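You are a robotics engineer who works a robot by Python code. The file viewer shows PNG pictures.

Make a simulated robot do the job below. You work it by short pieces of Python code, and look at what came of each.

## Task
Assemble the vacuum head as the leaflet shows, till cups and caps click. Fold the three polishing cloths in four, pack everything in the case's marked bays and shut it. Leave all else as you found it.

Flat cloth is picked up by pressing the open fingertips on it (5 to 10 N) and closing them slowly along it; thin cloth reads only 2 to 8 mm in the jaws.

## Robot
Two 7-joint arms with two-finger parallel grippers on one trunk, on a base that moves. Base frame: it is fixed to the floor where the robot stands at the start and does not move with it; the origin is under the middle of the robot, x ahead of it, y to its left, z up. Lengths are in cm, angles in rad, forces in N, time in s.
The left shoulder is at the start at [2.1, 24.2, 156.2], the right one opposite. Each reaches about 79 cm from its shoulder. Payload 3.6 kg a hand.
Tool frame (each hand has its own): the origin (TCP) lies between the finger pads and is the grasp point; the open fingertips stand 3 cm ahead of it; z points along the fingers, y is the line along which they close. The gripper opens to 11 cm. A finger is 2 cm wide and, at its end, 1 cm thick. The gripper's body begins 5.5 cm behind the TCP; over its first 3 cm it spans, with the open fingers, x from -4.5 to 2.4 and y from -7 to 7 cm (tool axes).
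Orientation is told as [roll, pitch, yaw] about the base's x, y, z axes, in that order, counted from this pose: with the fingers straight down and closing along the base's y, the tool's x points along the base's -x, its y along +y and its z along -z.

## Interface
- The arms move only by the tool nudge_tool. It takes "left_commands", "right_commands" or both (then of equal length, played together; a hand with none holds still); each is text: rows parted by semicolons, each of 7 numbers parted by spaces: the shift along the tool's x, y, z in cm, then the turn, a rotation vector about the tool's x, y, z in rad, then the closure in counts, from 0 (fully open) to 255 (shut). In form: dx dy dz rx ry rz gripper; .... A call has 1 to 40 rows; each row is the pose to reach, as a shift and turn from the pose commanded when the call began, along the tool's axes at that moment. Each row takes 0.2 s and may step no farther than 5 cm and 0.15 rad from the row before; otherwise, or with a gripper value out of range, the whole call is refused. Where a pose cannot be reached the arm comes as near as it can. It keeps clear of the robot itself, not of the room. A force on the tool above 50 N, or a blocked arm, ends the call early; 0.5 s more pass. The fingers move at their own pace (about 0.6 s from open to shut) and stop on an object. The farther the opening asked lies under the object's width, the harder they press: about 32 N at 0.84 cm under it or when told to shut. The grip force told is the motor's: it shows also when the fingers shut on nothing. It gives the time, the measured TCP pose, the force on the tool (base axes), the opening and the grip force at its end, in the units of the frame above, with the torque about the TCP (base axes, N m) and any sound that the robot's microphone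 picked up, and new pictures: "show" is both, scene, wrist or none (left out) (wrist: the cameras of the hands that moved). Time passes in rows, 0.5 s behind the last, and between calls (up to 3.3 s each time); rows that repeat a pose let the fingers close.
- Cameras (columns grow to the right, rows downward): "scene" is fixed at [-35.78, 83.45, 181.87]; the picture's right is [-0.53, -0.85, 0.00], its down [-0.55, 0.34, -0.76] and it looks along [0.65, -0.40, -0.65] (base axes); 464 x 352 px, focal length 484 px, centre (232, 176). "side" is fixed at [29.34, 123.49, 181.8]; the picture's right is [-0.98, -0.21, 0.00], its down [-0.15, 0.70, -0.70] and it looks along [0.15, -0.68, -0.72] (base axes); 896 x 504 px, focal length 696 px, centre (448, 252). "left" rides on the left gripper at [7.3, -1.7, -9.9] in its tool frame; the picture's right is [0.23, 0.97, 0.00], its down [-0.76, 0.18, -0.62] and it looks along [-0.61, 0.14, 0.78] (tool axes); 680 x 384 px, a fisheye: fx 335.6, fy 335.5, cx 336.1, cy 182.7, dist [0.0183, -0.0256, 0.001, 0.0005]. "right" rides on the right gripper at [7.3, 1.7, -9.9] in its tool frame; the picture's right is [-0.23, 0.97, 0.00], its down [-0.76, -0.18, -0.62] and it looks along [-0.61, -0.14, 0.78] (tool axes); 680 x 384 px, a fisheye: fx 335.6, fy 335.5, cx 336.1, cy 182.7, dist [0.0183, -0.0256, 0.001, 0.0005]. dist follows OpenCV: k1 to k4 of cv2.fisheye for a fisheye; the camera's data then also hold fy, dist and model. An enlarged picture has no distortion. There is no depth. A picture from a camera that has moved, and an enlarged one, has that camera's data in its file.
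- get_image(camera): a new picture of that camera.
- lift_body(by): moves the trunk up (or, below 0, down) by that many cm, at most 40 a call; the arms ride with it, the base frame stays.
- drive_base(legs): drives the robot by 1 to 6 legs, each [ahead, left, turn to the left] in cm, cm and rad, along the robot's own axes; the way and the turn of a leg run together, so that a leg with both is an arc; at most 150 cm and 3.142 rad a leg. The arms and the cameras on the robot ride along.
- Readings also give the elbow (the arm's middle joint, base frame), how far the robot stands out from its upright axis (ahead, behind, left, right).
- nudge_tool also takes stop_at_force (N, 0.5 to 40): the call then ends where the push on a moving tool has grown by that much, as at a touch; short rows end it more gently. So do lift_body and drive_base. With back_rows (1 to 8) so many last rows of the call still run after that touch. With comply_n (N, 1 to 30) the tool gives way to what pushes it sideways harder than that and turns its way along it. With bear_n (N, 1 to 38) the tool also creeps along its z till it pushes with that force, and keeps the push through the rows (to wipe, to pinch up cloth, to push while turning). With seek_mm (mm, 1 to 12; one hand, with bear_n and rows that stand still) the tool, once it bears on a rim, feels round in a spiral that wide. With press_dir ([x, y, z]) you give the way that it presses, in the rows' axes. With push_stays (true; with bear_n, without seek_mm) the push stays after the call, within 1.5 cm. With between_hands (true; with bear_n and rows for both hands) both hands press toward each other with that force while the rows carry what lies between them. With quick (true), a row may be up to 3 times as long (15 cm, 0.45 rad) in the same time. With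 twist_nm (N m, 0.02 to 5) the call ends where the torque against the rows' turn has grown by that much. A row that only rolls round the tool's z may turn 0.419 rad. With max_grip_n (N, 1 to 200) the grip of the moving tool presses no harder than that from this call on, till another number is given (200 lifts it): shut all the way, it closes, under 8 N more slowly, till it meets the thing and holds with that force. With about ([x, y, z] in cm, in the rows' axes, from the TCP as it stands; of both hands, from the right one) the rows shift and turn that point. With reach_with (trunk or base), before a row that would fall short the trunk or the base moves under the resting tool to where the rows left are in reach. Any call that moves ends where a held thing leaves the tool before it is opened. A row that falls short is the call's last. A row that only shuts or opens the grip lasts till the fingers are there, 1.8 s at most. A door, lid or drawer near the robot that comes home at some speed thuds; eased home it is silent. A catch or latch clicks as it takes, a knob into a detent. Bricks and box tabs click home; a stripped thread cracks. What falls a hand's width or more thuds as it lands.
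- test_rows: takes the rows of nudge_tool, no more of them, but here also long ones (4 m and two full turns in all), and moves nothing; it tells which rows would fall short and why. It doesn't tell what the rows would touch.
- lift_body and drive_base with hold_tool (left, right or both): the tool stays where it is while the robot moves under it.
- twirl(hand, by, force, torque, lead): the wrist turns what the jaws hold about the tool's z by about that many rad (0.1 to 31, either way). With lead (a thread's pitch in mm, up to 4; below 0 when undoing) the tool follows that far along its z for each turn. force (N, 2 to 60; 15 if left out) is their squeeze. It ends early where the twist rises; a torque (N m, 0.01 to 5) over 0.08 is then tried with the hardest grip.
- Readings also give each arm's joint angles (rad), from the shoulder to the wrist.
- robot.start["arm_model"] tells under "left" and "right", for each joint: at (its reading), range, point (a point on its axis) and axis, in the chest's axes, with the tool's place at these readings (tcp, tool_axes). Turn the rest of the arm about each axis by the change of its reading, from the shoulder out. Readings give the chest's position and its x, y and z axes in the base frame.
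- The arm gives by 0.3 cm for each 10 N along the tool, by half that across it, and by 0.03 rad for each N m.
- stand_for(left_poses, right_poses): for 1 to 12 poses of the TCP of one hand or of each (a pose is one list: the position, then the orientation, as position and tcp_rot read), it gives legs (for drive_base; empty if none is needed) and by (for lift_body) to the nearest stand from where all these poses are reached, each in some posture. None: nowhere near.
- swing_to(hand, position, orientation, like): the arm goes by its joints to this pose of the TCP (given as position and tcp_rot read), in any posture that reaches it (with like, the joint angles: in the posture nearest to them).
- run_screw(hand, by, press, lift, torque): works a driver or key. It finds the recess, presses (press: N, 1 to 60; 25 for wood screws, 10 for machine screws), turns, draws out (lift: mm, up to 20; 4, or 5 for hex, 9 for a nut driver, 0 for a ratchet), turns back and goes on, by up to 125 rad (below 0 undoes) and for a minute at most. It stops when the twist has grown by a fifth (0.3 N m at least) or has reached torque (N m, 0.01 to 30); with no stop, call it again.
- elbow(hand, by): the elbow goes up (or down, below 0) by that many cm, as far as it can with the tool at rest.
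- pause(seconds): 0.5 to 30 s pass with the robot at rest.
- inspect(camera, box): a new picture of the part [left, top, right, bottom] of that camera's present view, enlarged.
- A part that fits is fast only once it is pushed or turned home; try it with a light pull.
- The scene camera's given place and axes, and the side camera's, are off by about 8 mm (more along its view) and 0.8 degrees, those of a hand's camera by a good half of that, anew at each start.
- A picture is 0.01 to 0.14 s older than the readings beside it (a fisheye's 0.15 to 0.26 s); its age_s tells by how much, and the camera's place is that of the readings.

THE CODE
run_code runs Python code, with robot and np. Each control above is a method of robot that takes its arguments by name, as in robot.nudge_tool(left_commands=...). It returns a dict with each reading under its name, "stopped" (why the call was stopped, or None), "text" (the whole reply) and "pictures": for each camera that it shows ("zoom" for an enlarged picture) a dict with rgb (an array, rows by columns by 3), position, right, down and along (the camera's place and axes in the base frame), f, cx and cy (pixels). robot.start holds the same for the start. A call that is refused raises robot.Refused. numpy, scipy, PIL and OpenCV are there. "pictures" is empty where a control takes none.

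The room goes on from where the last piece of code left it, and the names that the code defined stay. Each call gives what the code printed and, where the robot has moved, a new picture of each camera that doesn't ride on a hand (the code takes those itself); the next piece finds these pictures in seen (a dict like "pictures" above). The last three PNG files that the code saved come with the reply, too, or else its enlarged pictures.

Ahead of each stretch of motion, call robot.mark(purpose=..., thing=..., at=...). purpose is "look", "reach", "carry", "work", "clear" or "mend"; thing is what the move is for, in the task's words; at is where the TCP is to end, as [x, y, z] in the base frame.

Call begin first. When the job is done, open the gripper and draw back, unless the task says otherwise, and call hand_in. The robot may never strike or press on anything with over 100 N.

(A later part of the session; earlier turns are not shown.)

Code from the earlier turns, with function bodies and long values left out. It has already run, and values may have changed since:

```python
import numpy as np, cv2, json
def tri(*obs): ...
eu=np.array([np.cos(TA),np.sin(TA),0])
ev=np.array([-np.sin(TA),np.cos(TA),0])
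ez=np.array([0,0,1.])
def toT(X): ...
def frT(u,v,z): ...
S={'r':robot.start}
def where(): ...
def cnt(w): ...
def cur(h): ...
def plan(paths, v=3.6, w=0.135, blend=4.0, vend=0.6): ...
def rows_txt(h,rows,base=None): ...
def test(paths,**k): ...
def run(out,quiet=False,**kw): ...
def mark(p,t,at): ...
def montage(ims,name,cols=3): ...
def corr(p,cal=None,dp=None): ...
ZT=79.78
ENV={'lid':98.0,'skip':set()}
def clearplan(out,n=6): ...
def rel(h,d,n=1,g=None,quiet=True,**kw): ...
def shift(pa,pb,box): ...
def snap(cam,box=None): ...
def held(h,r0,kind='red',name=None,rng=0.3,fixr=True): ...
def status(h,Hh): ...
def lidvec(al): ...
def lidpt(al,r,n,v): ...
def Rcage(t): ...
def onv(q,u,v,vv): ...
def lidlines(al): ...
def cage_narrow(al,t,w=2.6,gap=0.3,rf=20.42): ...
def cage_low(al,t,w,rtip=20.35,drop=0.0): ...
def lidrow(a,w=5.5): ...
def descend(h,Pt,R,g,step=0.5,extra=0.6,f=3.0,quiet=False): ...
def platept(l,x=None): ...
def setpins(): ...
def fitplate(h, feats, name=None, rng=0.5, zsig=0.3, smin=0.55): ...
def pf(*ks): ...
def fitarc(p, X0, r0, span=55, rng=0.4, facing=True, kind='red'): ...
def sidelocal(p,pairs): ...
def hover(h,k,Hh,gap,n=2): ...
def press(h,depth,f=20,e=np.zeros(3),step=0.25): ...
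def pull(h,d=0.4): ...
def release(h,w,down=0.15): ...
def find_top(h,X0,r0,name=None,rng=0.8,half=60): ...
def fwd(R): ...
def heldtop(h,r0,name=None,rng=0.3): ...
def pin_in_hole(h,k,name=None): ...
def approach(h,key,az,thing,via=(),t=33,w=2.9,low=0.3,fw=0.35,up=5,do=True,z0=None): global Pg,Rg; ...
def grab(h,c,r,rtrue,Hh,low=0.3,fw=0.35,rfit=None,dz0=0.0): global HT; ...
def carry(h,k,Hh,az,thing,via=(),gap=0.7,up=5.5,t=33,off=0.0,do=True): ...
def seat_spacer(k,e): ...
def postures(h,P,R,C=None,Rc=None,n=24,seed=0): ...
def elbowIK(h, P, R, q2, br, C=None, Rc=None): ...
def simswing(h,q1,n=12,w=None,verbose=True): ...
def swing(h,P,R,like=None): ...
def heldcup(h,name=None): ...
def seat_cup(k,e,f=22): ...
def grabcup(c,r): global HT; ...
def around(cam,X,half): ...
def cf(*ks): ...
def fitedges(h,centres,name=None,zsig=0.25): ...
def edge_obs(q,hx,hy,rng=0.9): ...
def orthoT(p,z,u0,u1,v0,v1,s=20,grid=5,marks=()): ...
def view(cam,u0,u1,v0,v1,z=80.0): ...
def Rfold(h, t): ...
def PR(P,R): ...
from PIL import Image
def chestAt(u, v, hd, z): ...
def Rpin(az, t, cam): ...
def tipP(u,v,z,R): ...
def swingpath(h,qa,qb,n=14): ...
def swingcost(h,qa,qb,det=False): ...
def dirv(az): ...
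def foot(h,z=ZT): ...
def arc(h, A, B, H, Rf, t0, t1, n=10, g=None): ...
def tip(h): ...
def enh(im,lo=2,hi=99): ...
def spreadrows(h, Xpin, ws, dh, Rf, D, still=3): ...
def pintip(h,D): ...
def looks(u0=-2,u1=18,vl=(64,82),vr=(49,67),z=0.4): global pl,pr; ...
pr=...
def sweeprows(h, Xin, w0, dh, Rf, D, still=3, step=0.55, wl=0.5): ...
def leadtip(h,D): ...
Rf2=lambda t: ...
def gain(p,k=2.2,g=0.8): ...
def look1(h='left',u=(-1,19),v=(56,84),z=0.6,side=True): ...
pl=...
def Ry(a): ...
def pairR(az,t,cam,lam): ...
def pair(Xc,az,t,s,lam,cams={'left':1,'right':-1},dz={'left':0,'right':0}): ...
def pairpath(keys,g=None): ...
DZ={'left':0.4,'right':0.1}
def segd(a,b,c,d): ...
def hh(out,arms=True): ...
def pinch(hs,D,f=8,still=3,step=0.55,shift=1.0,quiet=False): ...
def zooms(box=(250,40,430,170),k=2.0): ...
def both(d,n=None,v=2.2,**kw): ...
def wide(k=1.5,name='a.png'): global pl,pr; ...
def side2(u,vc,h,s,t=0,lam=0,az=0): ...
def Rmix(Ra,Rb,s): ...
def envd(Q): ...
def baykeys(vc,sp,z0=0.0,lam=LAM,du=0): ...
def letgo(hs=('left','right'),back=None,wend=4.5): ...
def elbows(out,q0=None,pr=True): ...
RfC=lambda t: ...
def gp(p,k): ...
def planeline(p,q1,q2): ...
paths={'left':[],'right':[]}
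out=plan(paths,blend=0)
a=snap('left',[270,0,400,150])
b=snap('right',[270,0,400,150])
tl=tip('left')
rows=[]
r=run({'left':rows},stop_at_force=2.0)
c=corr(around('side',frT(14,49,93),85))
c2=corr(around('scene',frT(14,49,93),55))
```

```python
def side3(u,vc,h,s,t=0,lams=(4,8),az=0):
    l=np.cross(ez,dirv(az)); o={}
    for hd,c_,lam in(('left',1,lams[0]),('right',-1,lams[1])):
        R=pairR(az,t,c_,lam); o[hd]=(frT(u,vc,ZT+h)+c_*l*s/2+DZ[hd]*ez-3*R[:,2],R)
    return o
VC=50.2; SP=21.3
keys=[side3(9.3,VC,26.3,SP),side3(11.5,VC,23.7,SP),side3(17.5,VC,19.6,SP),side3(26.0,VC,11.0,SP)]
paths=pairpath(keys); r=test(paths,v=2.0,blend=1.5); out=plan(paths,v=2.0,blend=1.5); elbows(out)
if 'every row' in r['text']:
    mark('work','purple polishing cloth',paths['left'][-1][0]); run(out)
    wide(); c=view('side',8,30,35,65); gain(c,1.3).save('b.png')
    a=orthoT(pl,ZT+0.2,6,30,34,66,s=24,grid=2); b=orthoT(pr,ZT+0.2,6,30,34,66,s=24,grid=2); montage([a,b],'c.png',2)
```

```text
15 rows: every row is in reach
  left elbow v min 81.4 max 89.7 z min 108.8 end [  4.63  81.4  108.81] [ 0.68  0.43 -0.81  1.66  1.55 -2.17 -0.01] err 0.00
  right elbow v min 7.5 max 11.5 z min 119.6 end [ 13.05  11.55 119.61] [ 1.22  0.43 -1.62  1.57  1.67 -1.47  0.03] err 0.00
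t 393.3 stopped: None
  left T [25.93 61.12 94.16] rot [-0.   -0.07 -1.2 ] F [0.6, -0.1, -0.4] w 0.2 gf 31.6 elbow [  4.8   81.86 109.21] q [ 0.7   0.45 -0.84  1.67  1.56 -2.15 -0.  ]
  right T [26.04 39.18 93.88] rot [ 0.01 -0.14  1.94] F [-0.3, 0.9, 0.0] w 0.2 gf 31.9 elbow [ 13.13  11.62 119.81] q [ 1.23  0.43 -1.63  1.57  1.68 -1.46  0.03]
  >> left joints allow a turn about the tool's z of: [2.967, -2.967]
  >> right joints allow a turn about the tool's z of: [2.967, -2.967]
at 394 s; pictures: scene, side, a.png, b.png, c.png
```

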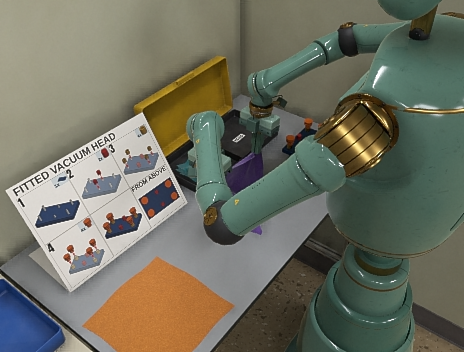

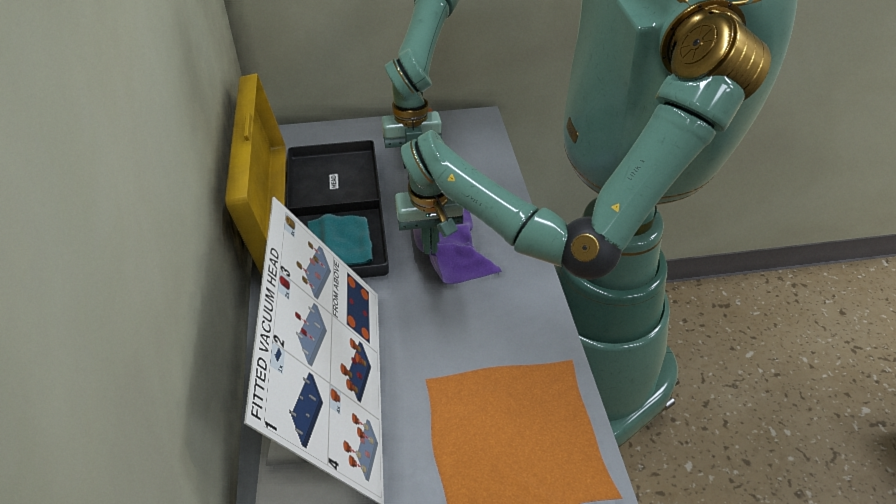

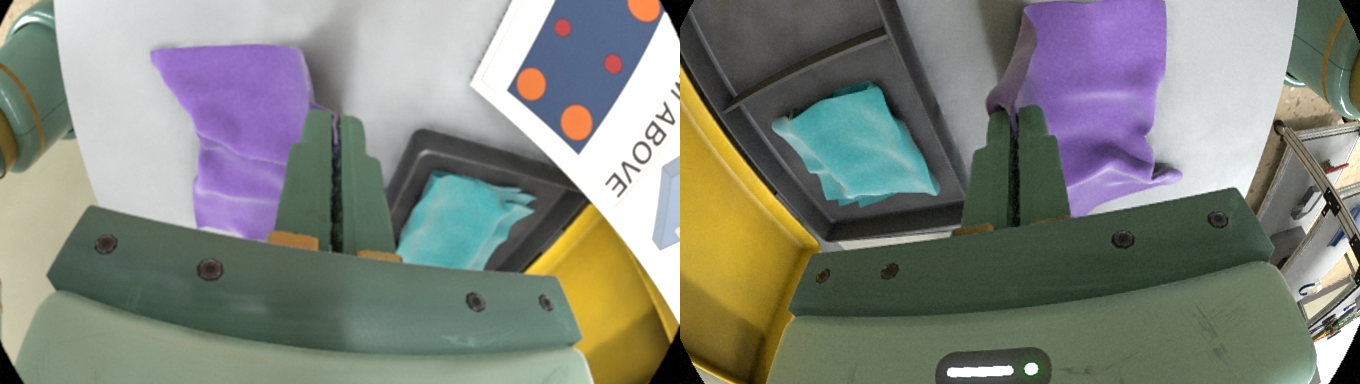

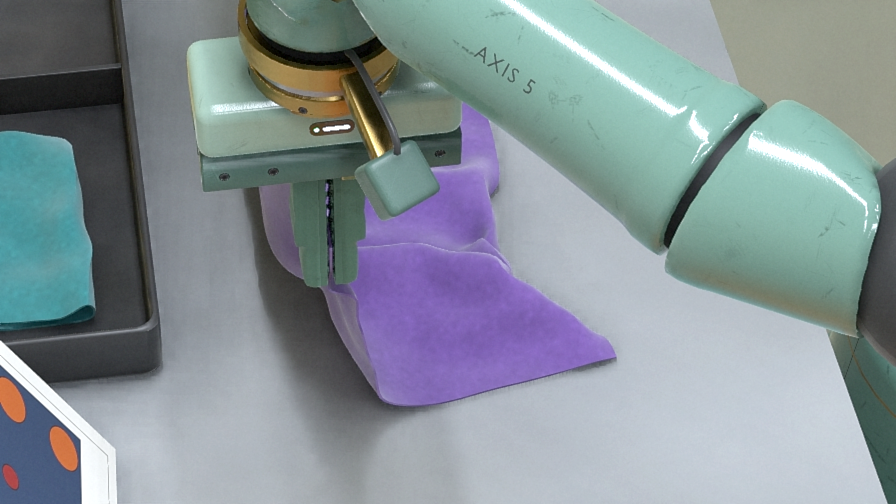

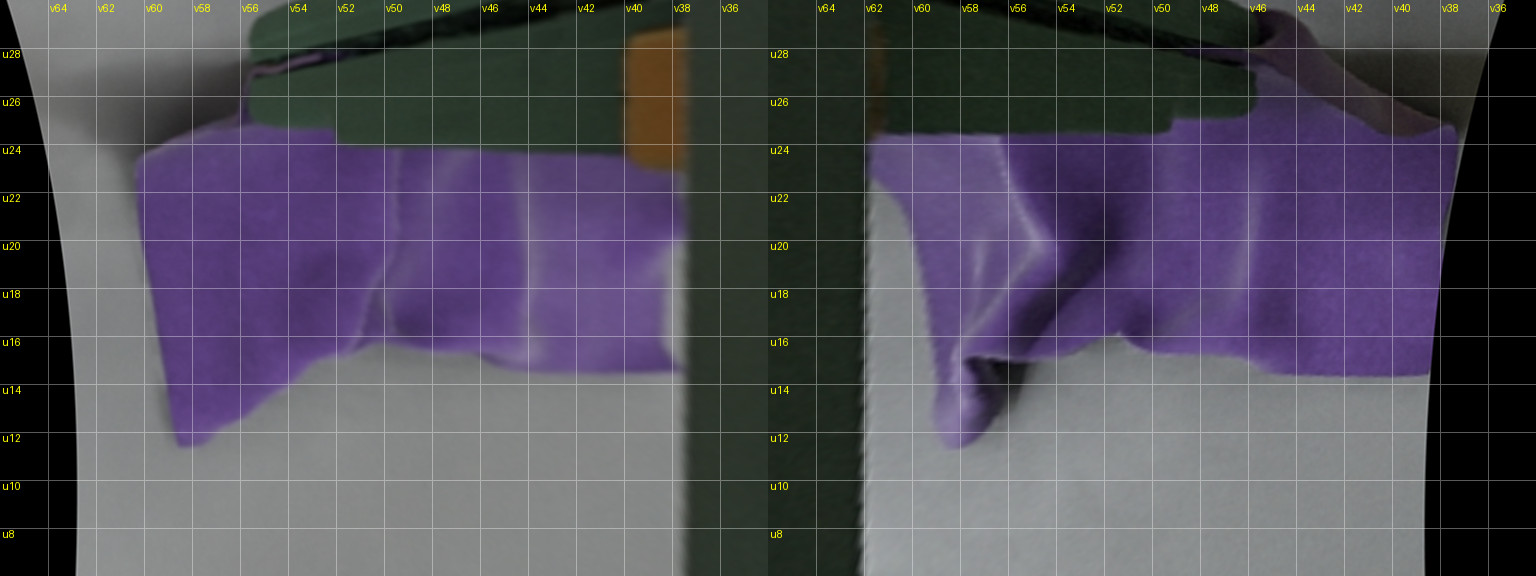

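```python
keys=[side3(27.5,VC,20,SP),side3(30.8,VC,27.0,SP)]
paths=pairpath(keys); r=test(paths,v=3.0,blend=2); out=plan(paths,v=3.0,blend=2); elbows(out); clearplan(out,2)
if 'every row' in r['text']:
    mark('mend','purple polishing cloth',paths['left'][-1][0]); run(out)
    wide(); c=corr(around('side',frT(30,50,90),70)); gain(c,1.5).save('b.png'); c2=corr(around('scene',frT(30,50,90),50)); gain(c2,1.5).resize((928,704),Image.LANCZOS).save('c.png')
```

```text
8 rows: every row is in reach
  left elbow v min 82.0 max 82.9 z min 109.8 end [ 12.25  82.36 119.42] [ 1.14  0.47 -0.93  1.62  2.11 -2.45  0.31] err 0.00
  right elbow v min 10.9 max 11.9 z min 120.6 end [ 15.53  11.9  129.1 ] [ 1.55  0.42 -1.54  1.54  2.09 -1.73  0.07] err 0.00
  clearance: [('finger', 'case', 11.89), ('finger', 'table', 12.69)]
  clearance: [('finger', 'purple', 7.63), ('finger', 'case', 10.71)]
t 395.5 stopped: None
  left T [ 30.85  61.06 110.17] rot [ 0.   -0.07 -1.19] F [0.7, -0.5, -0.6] w 0.2 gf 32.4 elbow [ 12.31  82.48 119.6 ] q [ 1.15  0.47 -0.94  1.62  2.11 -2.44  0.31]
  right T [ 30.73  39.08 109.85] rot [ 0.   -0.14  1.94] F [-0.3, 1.2, -0.1] w 0.2 gf 32.0 elbow [ 15.43  11.8  129.1 ] q [ 1.55  0.43 -1.54  1.54  2.09 -1.73  0.07]
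  >> left joints allow a turn about the tool's z of: [3.491, -2.967]
  >> right joints allow a turn about the tool's z of: [3.491, -3.316]
at 396 s; pictures: scene, side, a.png, b.png, c.png
```

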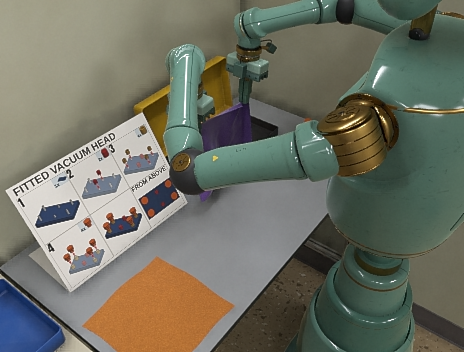

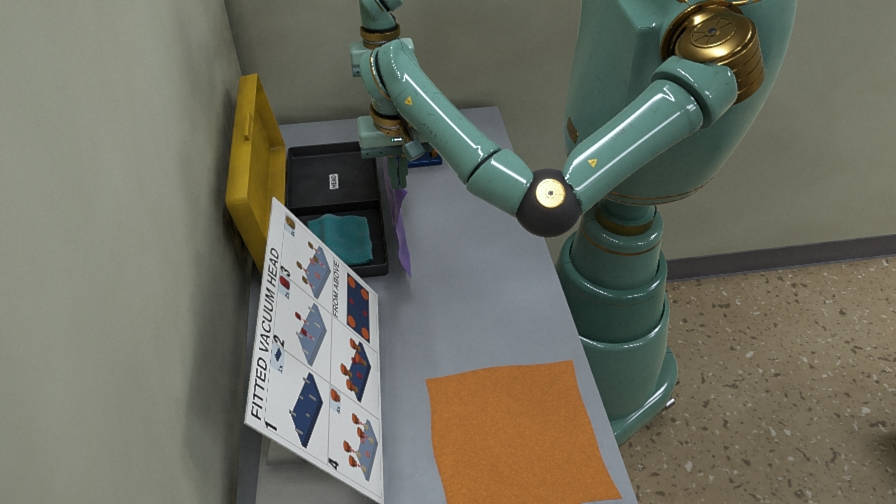

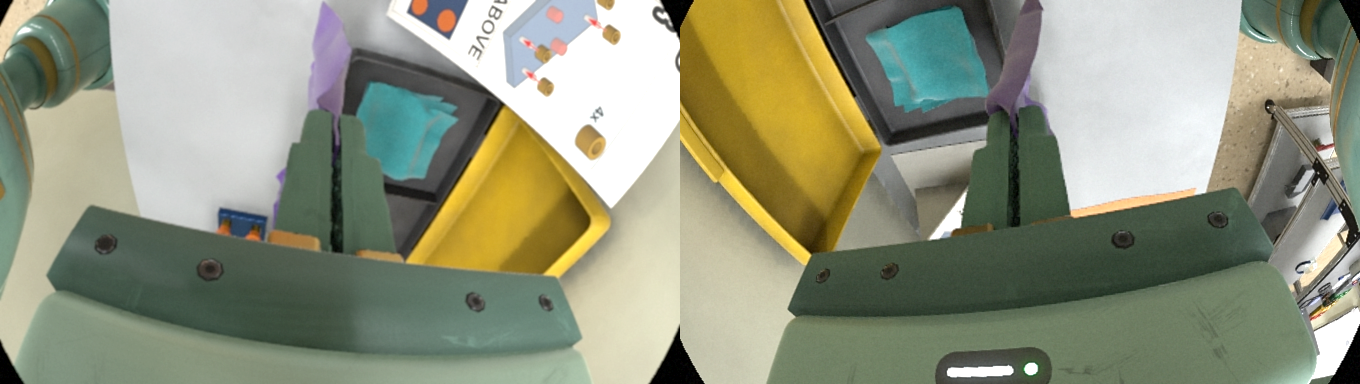

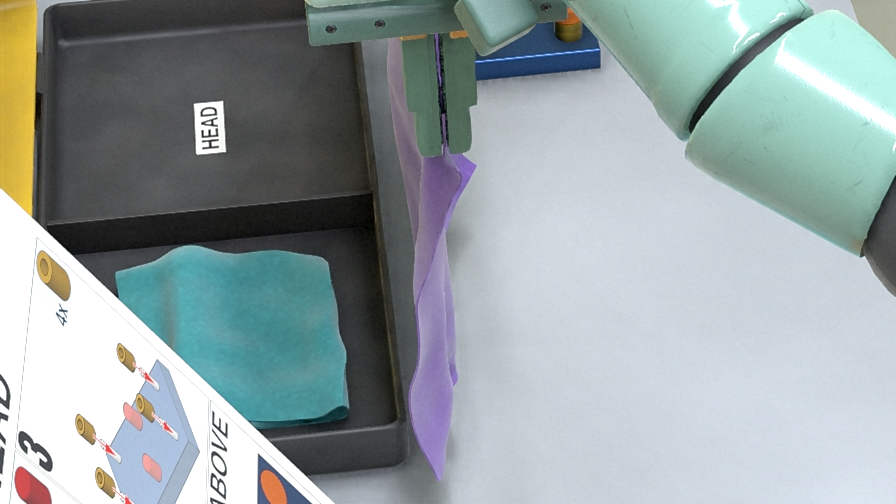

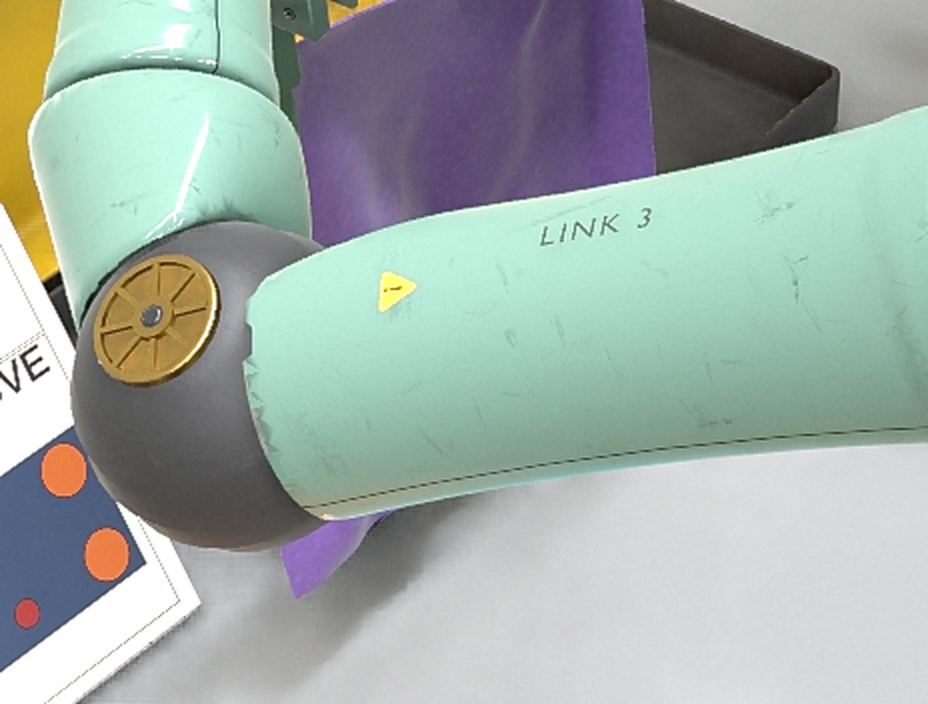

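```python
keys=[side3(30.0,VC,25.0,SP),side3(21.5,VC,21.5,SP),side3(14,VC,13.8,SP),side3(4.6,VC,1.4,SP)]
paths=pairpath(keys); r=test(paths,v=2.0,blend=1.5); out=plan(paths,v=2.0,blend=1.5); elbows(out); clearplan(out,2)
if 'every row' in r['text']:
    mark('mend','purple polishing cloth',paths['left'][-1][0]); run(out)
    wide(1.3); c=view('side',1,32,35,65); orthoT(c,ZT+0.3,0,34,33,67,s=24,grid=2).save('b.png')
```

```text
21 rows: every row is in reach
  left elbow v min 82.5 max 87.7 z min 105.7 end [ -9.29  87.67 105.72] [ 0.19  0.67 -1.03  2.12  1.06 -1.85  0.12] err 0.00
  right elbow v min 8.1 max 11.7 z min 112.1 end [  7.06   9.1  112.1 ] [ 0.92  0.51 -1.89  2.02  1.08 -1.41  0.57] err 0.00
  clearance: [('finger', 'table', 1.73), ('body', 'table', 10.11)]
  clearance: [('finger', 'table', 1.36), ('body', 'table', 9.58)]
t 402.1 stopped: None
  left T [ 4.57 61.16 84.53] rot [ 0.   -0.07 -1.2 ] F [1.1, -1.2, -0.4] w 0.2 gf 31.0 elbow [ -9.48  87.65 105.69] q [ 0.18  0.67 -1.02  2.12  1.05 -1.85  0.12]
  right T [ 4.68 39.02 84.14] rot [-0.   -0.14  1.95] F [-0.4, 2.0, 0.1] w 0.2 gf 32.1 elbow [  7.06   9.05 112.21] q [ 0.92  0.51 -1.89  2.02  1.07 -1.41  0.56]
  >> left joints allow a turn about the tool's z of: [3.84, -3.316]
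  >> right joints allow a turn about the tool's z of: [3.316, -4.014]
at 402 s; pictures: scene, side, a.png, b.png
```

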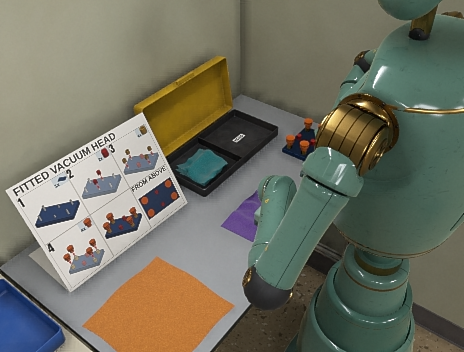

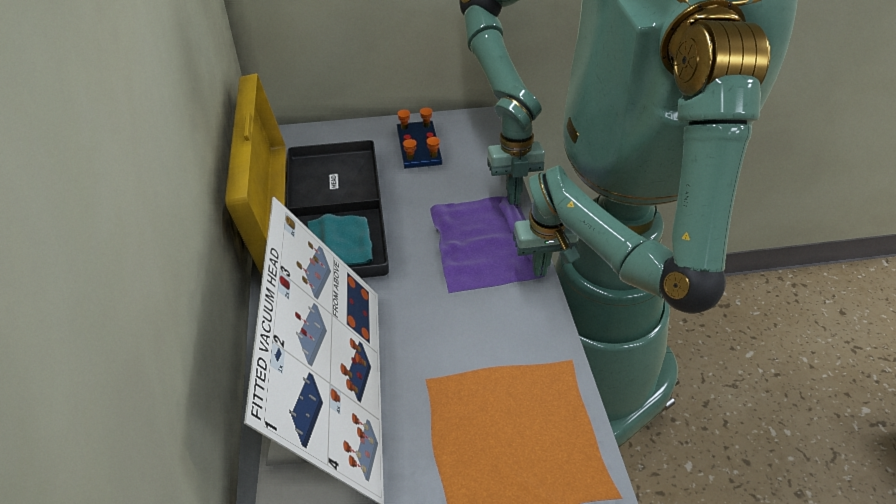

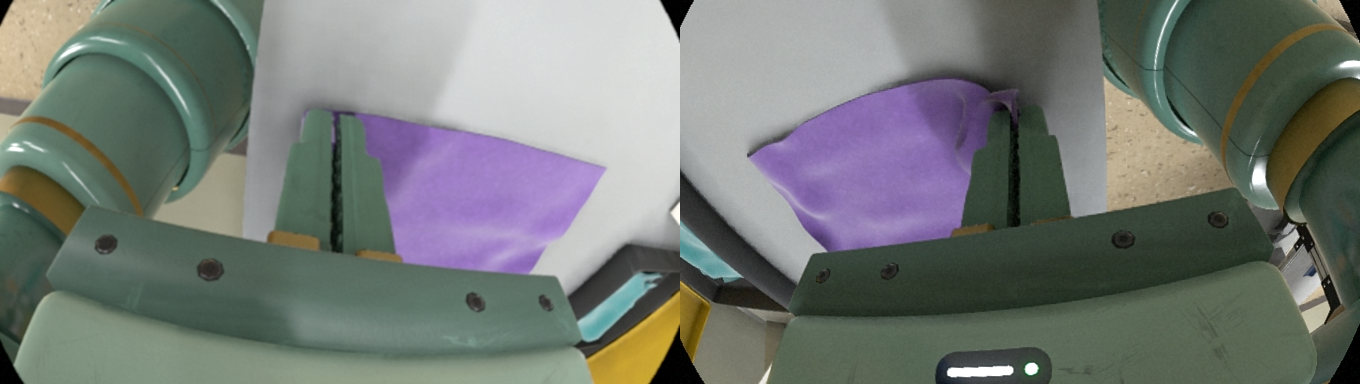

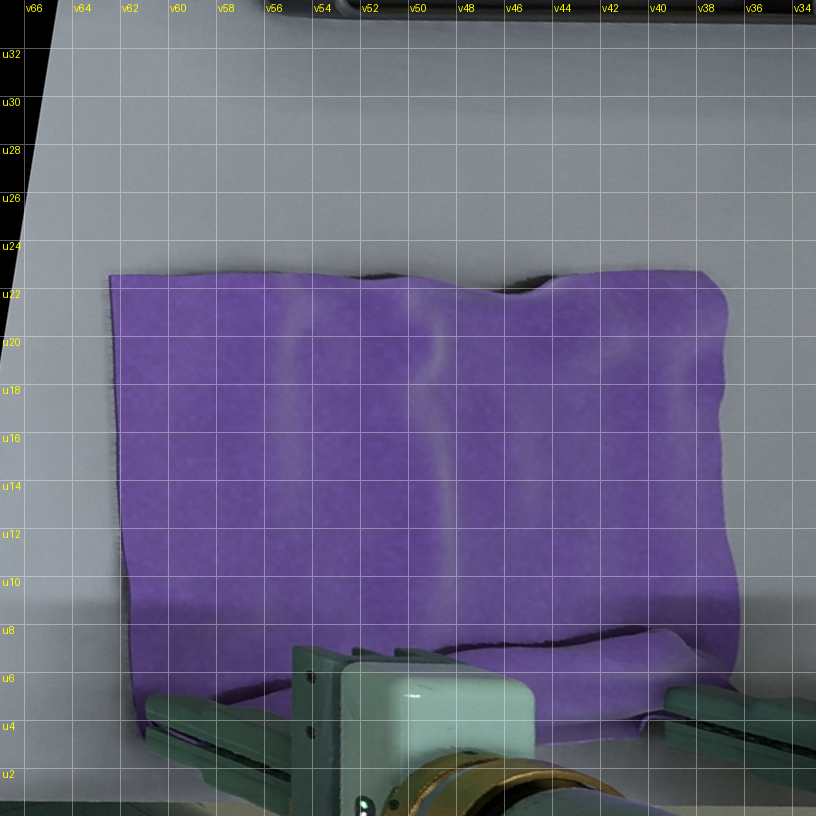

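```python
a=around('left',frT(21,61,80),45); b=around('right',frT(20,38,80),45); montage([gain(a,1.5),gain(b,1.8)],'a.png',2)
c=around('side',frT(13,56,80),58); gain(c,1.4).save('b.png')
a=snap('left',[280,70,420,190]); b=snap('right',[220,50,380,190]); montage([gain(a,1.6),gain(b,1.9)],'c.png',2)
```

```text
at 402 s; pictures: a.png, b.png, c.png
```

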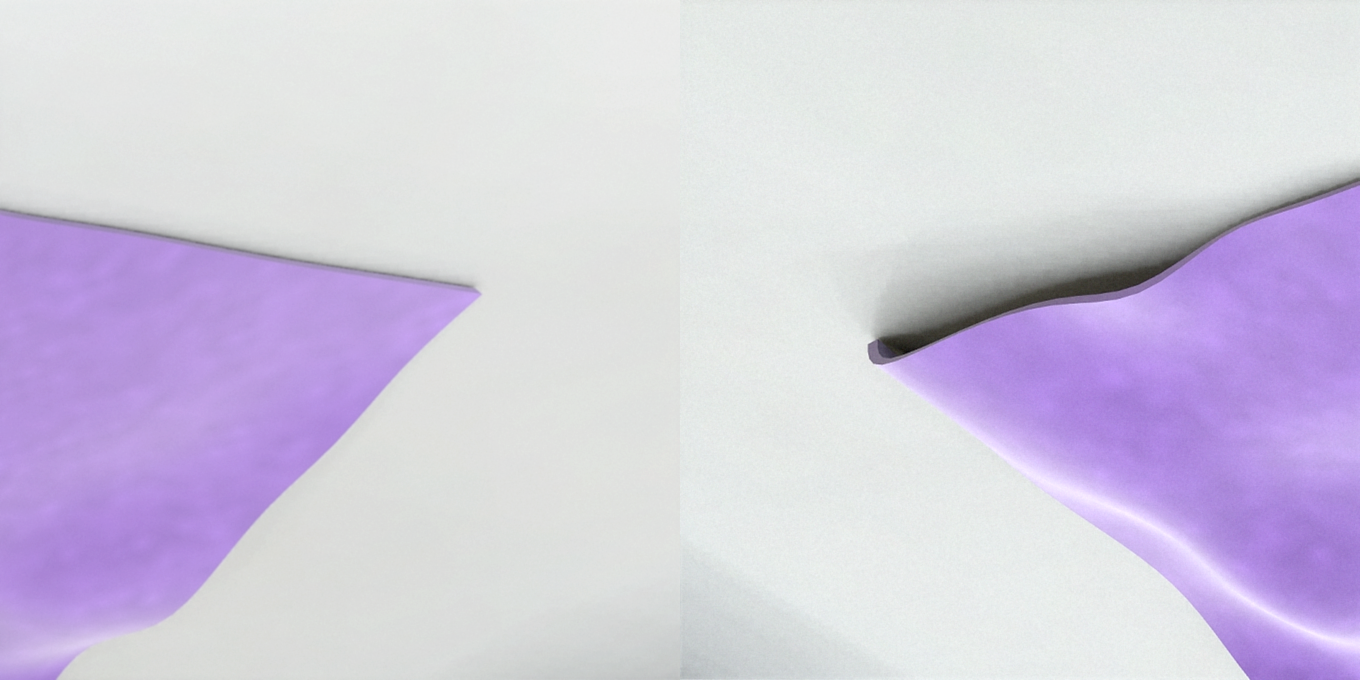

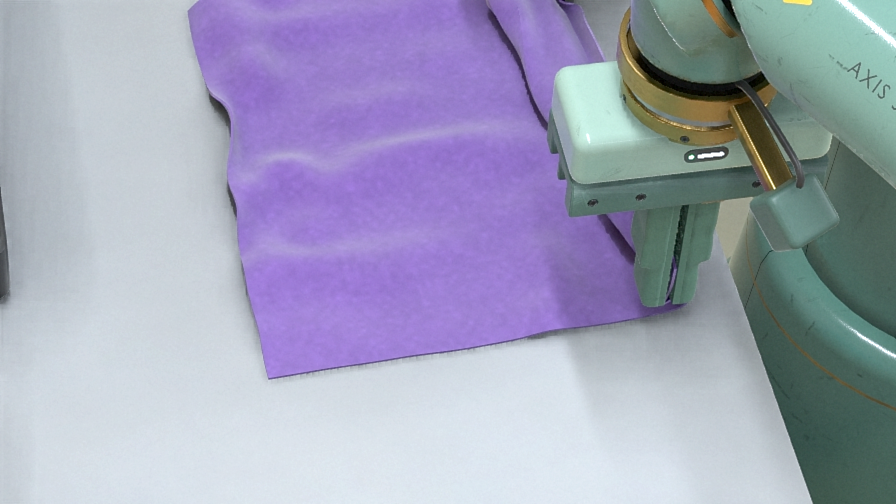

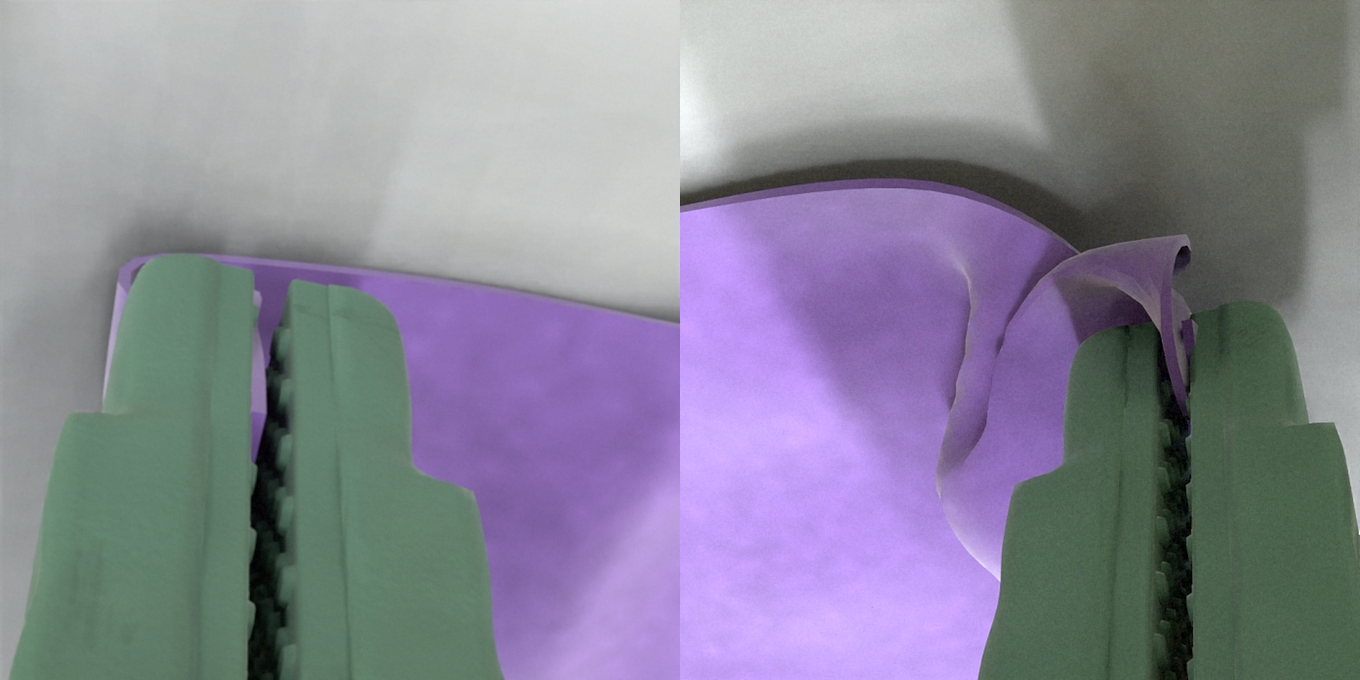

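```python
keys=[side3(2.6,VC,2.0,SP),side3(0.4,VC,1.5,SP)]
paths=pairpath(keys); r=test(paths,v=1.2,blend=1); out=plan(paths,v=1.2,blend=1); elbows(out)
if 'every row' in r['text']:
    mark('mend','purple polishing cloth',paths['left'][-1][0]); run(out)
    wide(1.3); c=view('side',-2,28,35,65); orthoT(c,ZT+0.3,-4,30,33,67,s=24,grid=2).save('b.png')
    a=snap('left',[280,70,420,190]); b=snap('right',[220,50,380,190]); montage([gain(a,1.6),gain(b,1.9)],'c.png',2)
```

```text
6 rows: every row is in reach
  left elbow v min 87.7 max 88.5 z min 105.7 end [-11.9   88.48 105.93] [ 0.09  0.7  -1.06  2.21  0.96 -1.84  0.18] err 0.00
  right elbow v min 9.0 max 9.1 z min 110.8 end [  5.78   9.1  110.84] [ 0.86  0.51 -1.93  2.1   0.99 -1.48  0.69] err 0.00
t 403.6 stopped: None
  left T [ 0.41 61.09 84.72] rot [-0.   -0.07 -1.2 ] F [0.8, -0.4, -0.4] w 0.2 gf 32.5 elbow [-11.81  88.56 106.02] q [ 0.09  0.7  -1.06  2.21  0.97 -1.84  0.17]
  right T [ 0.39 39.16 84.32] rot [-0.   -0.14  1.94] F [-0.1, 1.2, 0.0] w 0.2 gf 31.6 elbow [  5.71   9.15 110.69] q [ 0.86  0.51 -1.93  2.11  0.99 -1.49  0.7 ]
  >> left joints allow a turn about the tool's z of: [4.014, -3.316]
  >> right joints allow a turn about the tool's z of: [3.491, -4.189]
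at 404 s; pictures: scene, side, a.png, b.png, c.png
```

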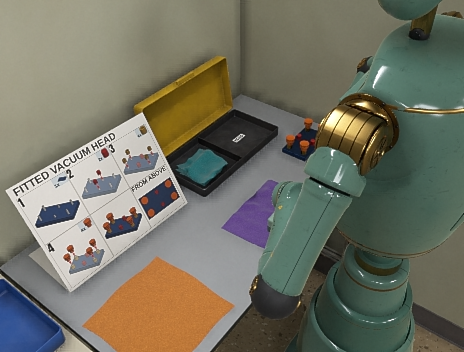

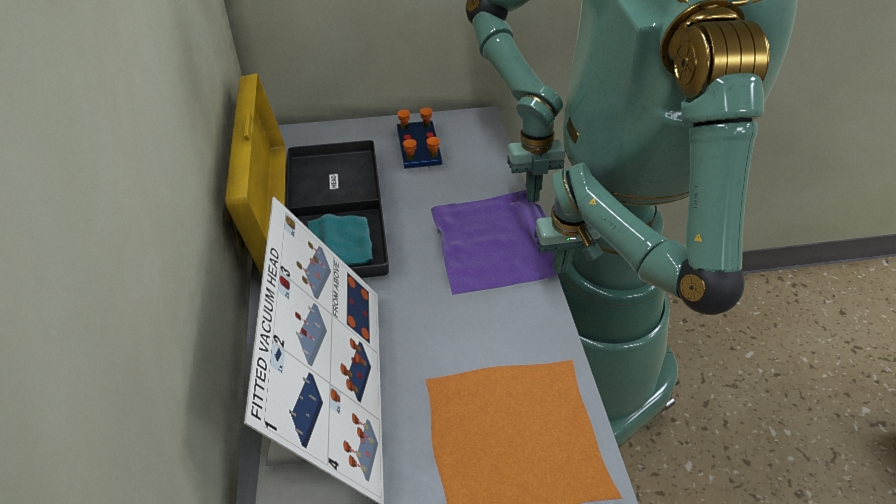

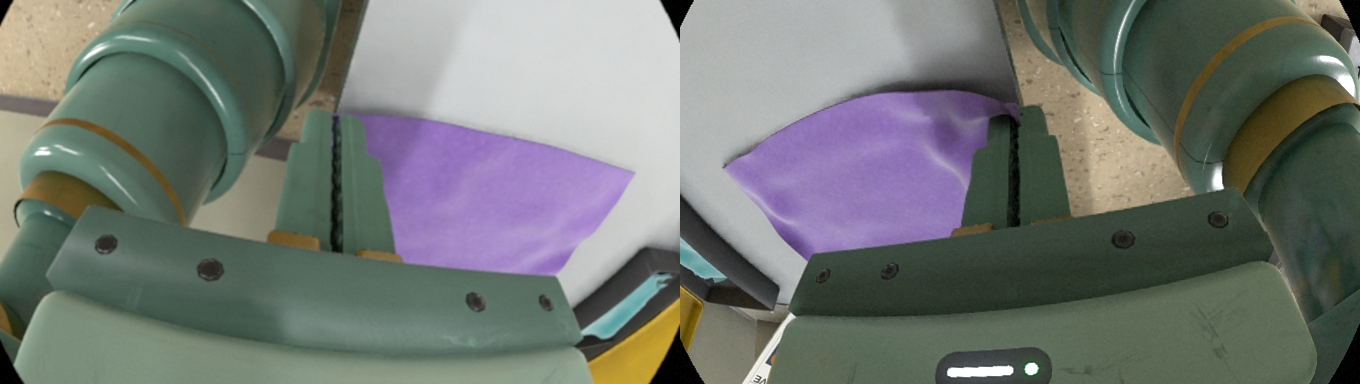

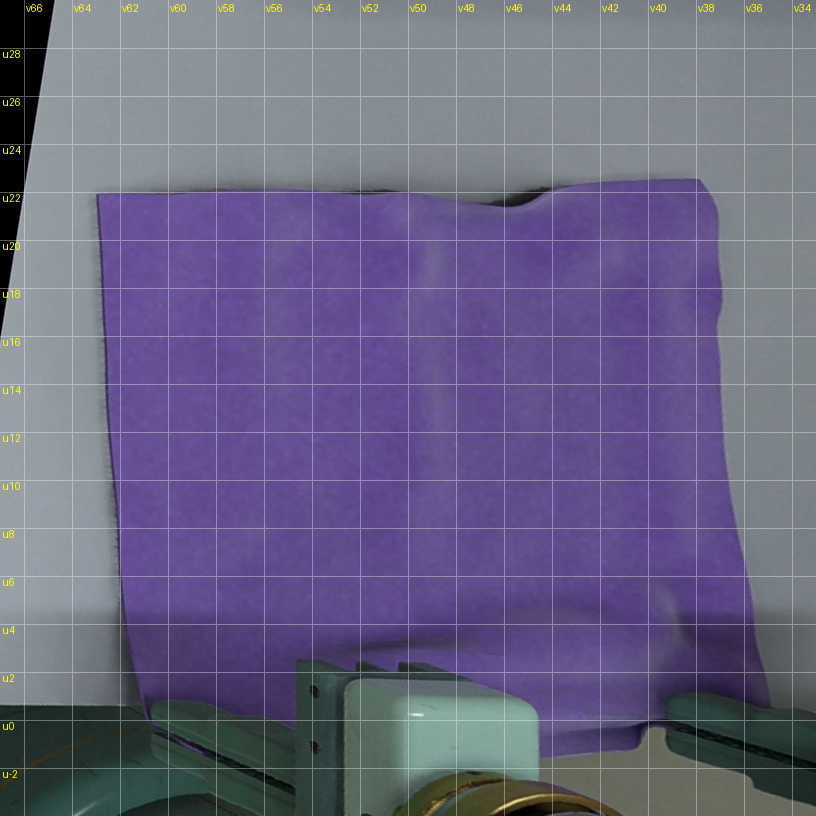

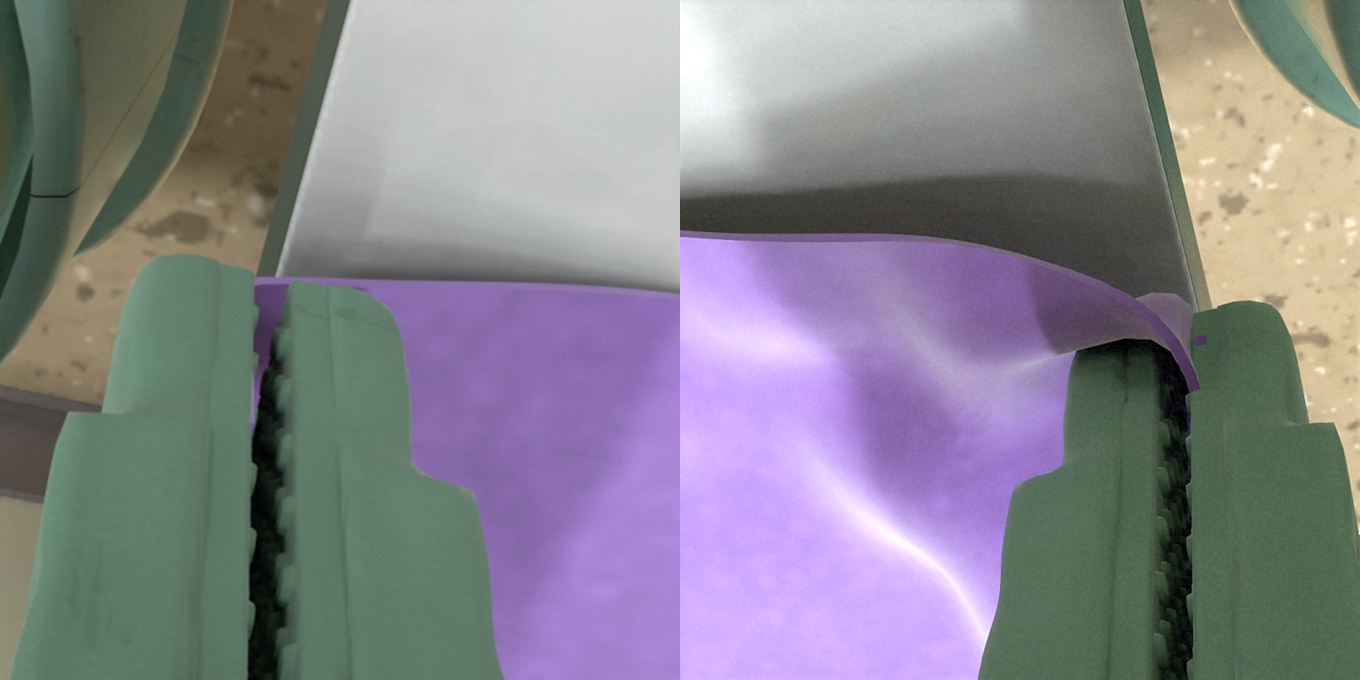

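```python
where()
wide(1)
```

```text
base T [-18.37  45.71] hd 0.005 chest [-16.08  46.13 131.46] [31.0, 31.0, 50.0, 44.0]
at 404 s; pictures: a.png
```

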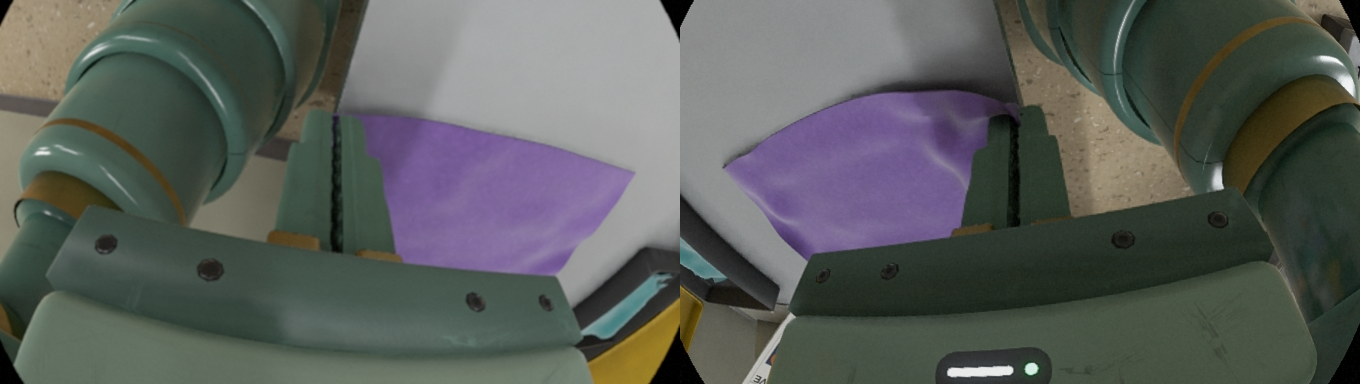

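```python
p=corr(snap('side')); Image.fromarray(p['rgb']).save('a.png')
q=view('side',-5,56,30,112); orthoT(q,ZT,-6,56,28,112,s=12).save('b.png')
q2=view('scene',-5,56,30,112); orthoT(q2,ZT,-6,56,28,112,s=12).save('c.png')
```

```text
at 404 s; pictures: a.png, b.png, c.png
```

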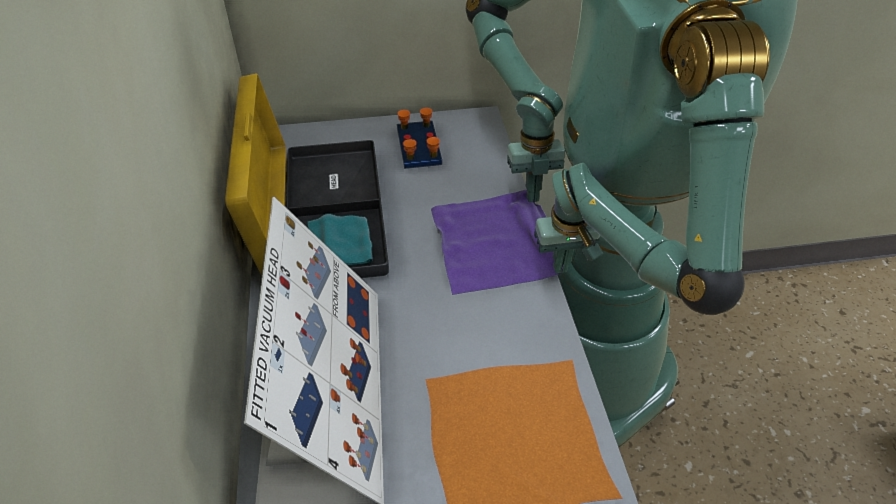

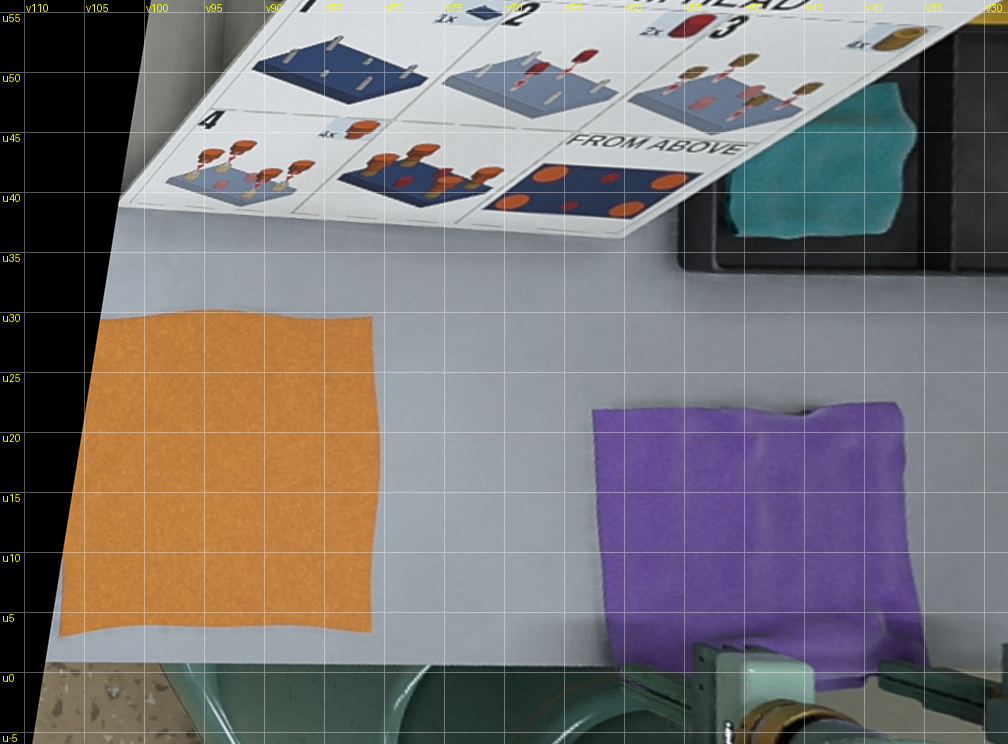

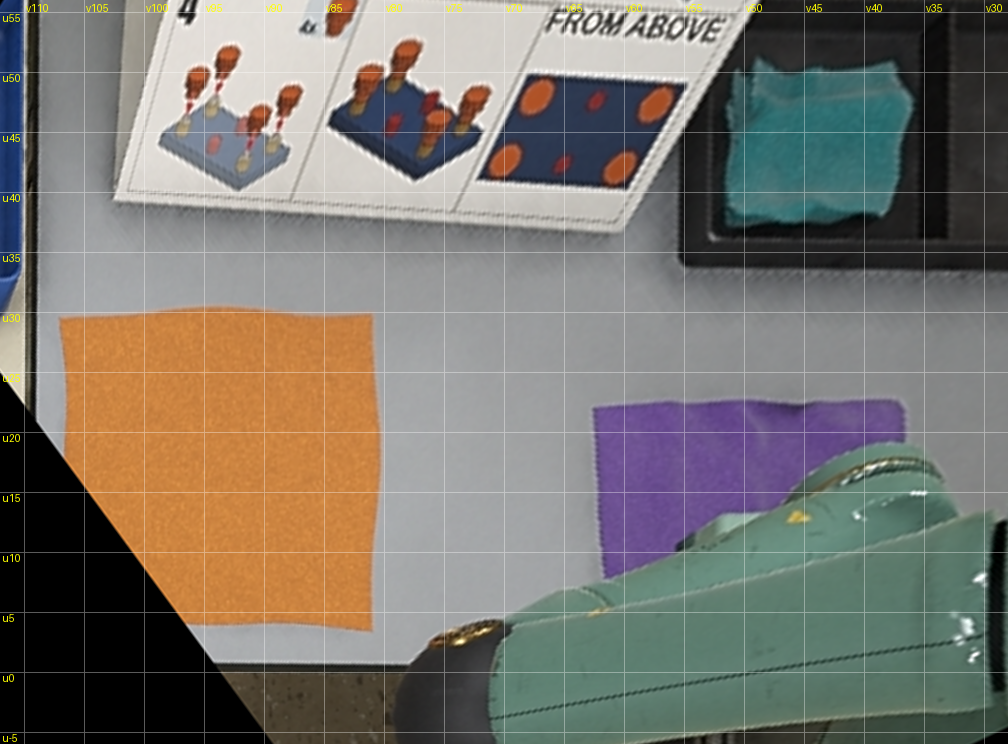

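```python
zooms((250,60,430,200),2.0)
a=around('side',frT(0.5,50,81),70); Image.fromarray(a['rgb']).save('a.png')
a=around('scene',frT(0.5,50,81),70); Image.fromarray(a['rgb']).save('c.png')
print({h:S['r'][h+'_grip_width'] for h in('left','right')})
```

```text
{'left': 0.2, 'right': 0.2}
at 404 s; pictures: b.png, a.png, c.png
```

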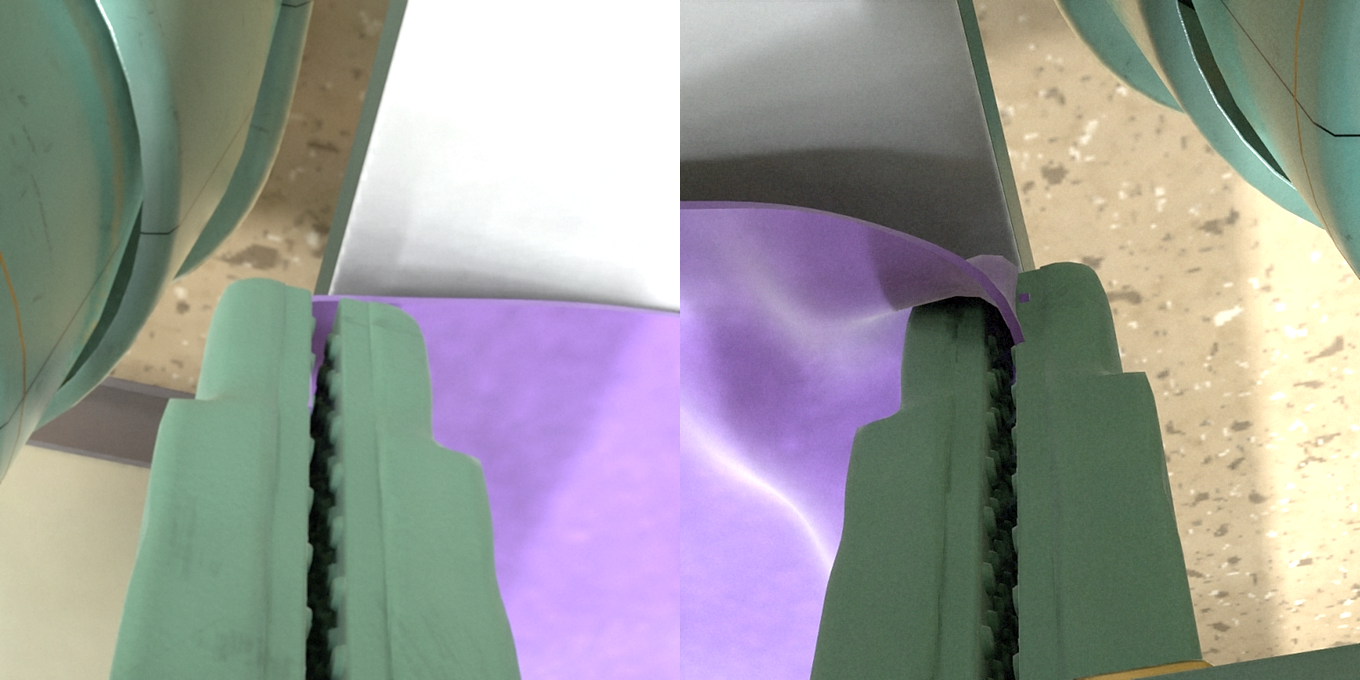

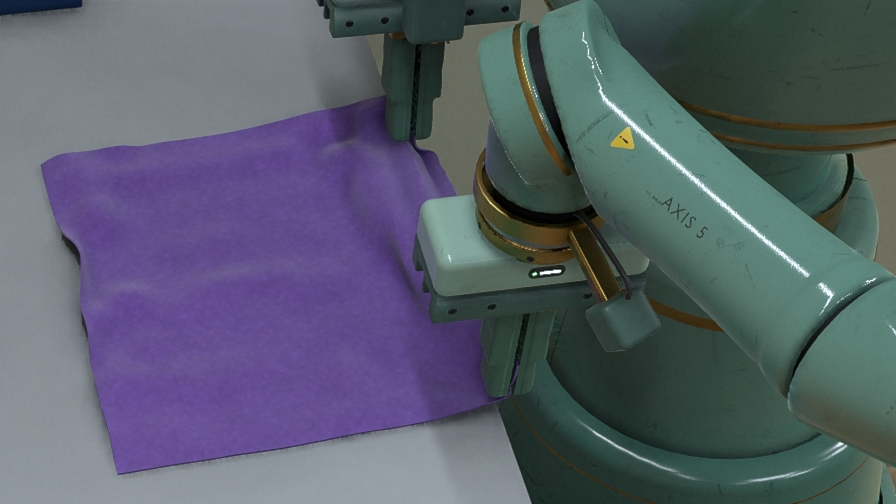

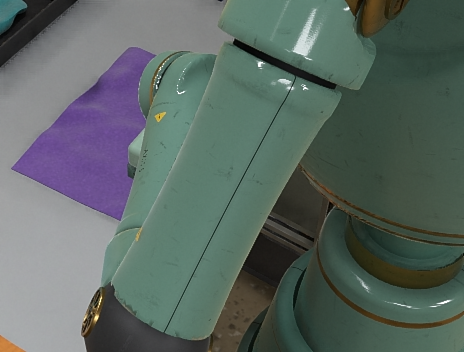

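```python
ENV['skip']={'purple'}
k1=side2(9.4,49.15,3.0,21.7)
paths={}
for h in('left','right'):
    P,R=cur(h)
    paths[h]=[(P+0.35*ez-0.1*eu,R,255),(P+0.9*ez-0.3*eu,R,cnt(2.0)),(P+2.0*ez-0.6*eu,R,cnt(3.6)),(P+3.6*ez-0.6*eu,R,cnt(5.2)),(P+4.8*ez+0.3*eu,R,cnt(5.2))]
    A=paths[h][-1][0]; B=k1[h][0]
    for s,dz in((0.3,1.1),(0.62,1.4),(0.88,0.8),(1,0)):
        paths[h].append((A+(B-A)*s+dz*ez,Rmix(R,k1[h][1],s),cnt(5.2)))
elbows(paths); clearplan(paths); hh(paths)
print(robot.test_rows(**{h+'_commands':rows_txt(h,r) for h,r in paths.items()})['text'])
```

```text
left elbow v min 84.6 max 89.0 z min 104.8 end [ -5.8   84.62 104.77] [ 0.3   0.55 -0.99  2.03  1.2  -2.06  0.19] err 0.00
  right elbow v min 8.7 max 10.8 z min 110.8 end [  9.52  10.85 114.06] [ 1.02  0.45 -1.85  1.93  1.31 -1.57  0.55] err 0.00
  clearance: [('finger', 'table', 2.22), ('body', 'table', 10.58), ('box', 'table', 12.43), ('cam', 'table', 13.75), ('wrist', 'table', 15.52), ('finger', 'case', 19.85)]
  clearance: [('finger', 'table', 1.78), ('body', 'table', 9.99), ('box', 'table', 12.12), ('cam', 'table', 12.64), ('finger', 'plate', 14.82), ('cam', 'cupNL', 14.83)]
  hand-hand gap (12.7, 8) forearm gap (11.69, 8)
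every row is in reach
at 404 s; pictures: scene, side
```

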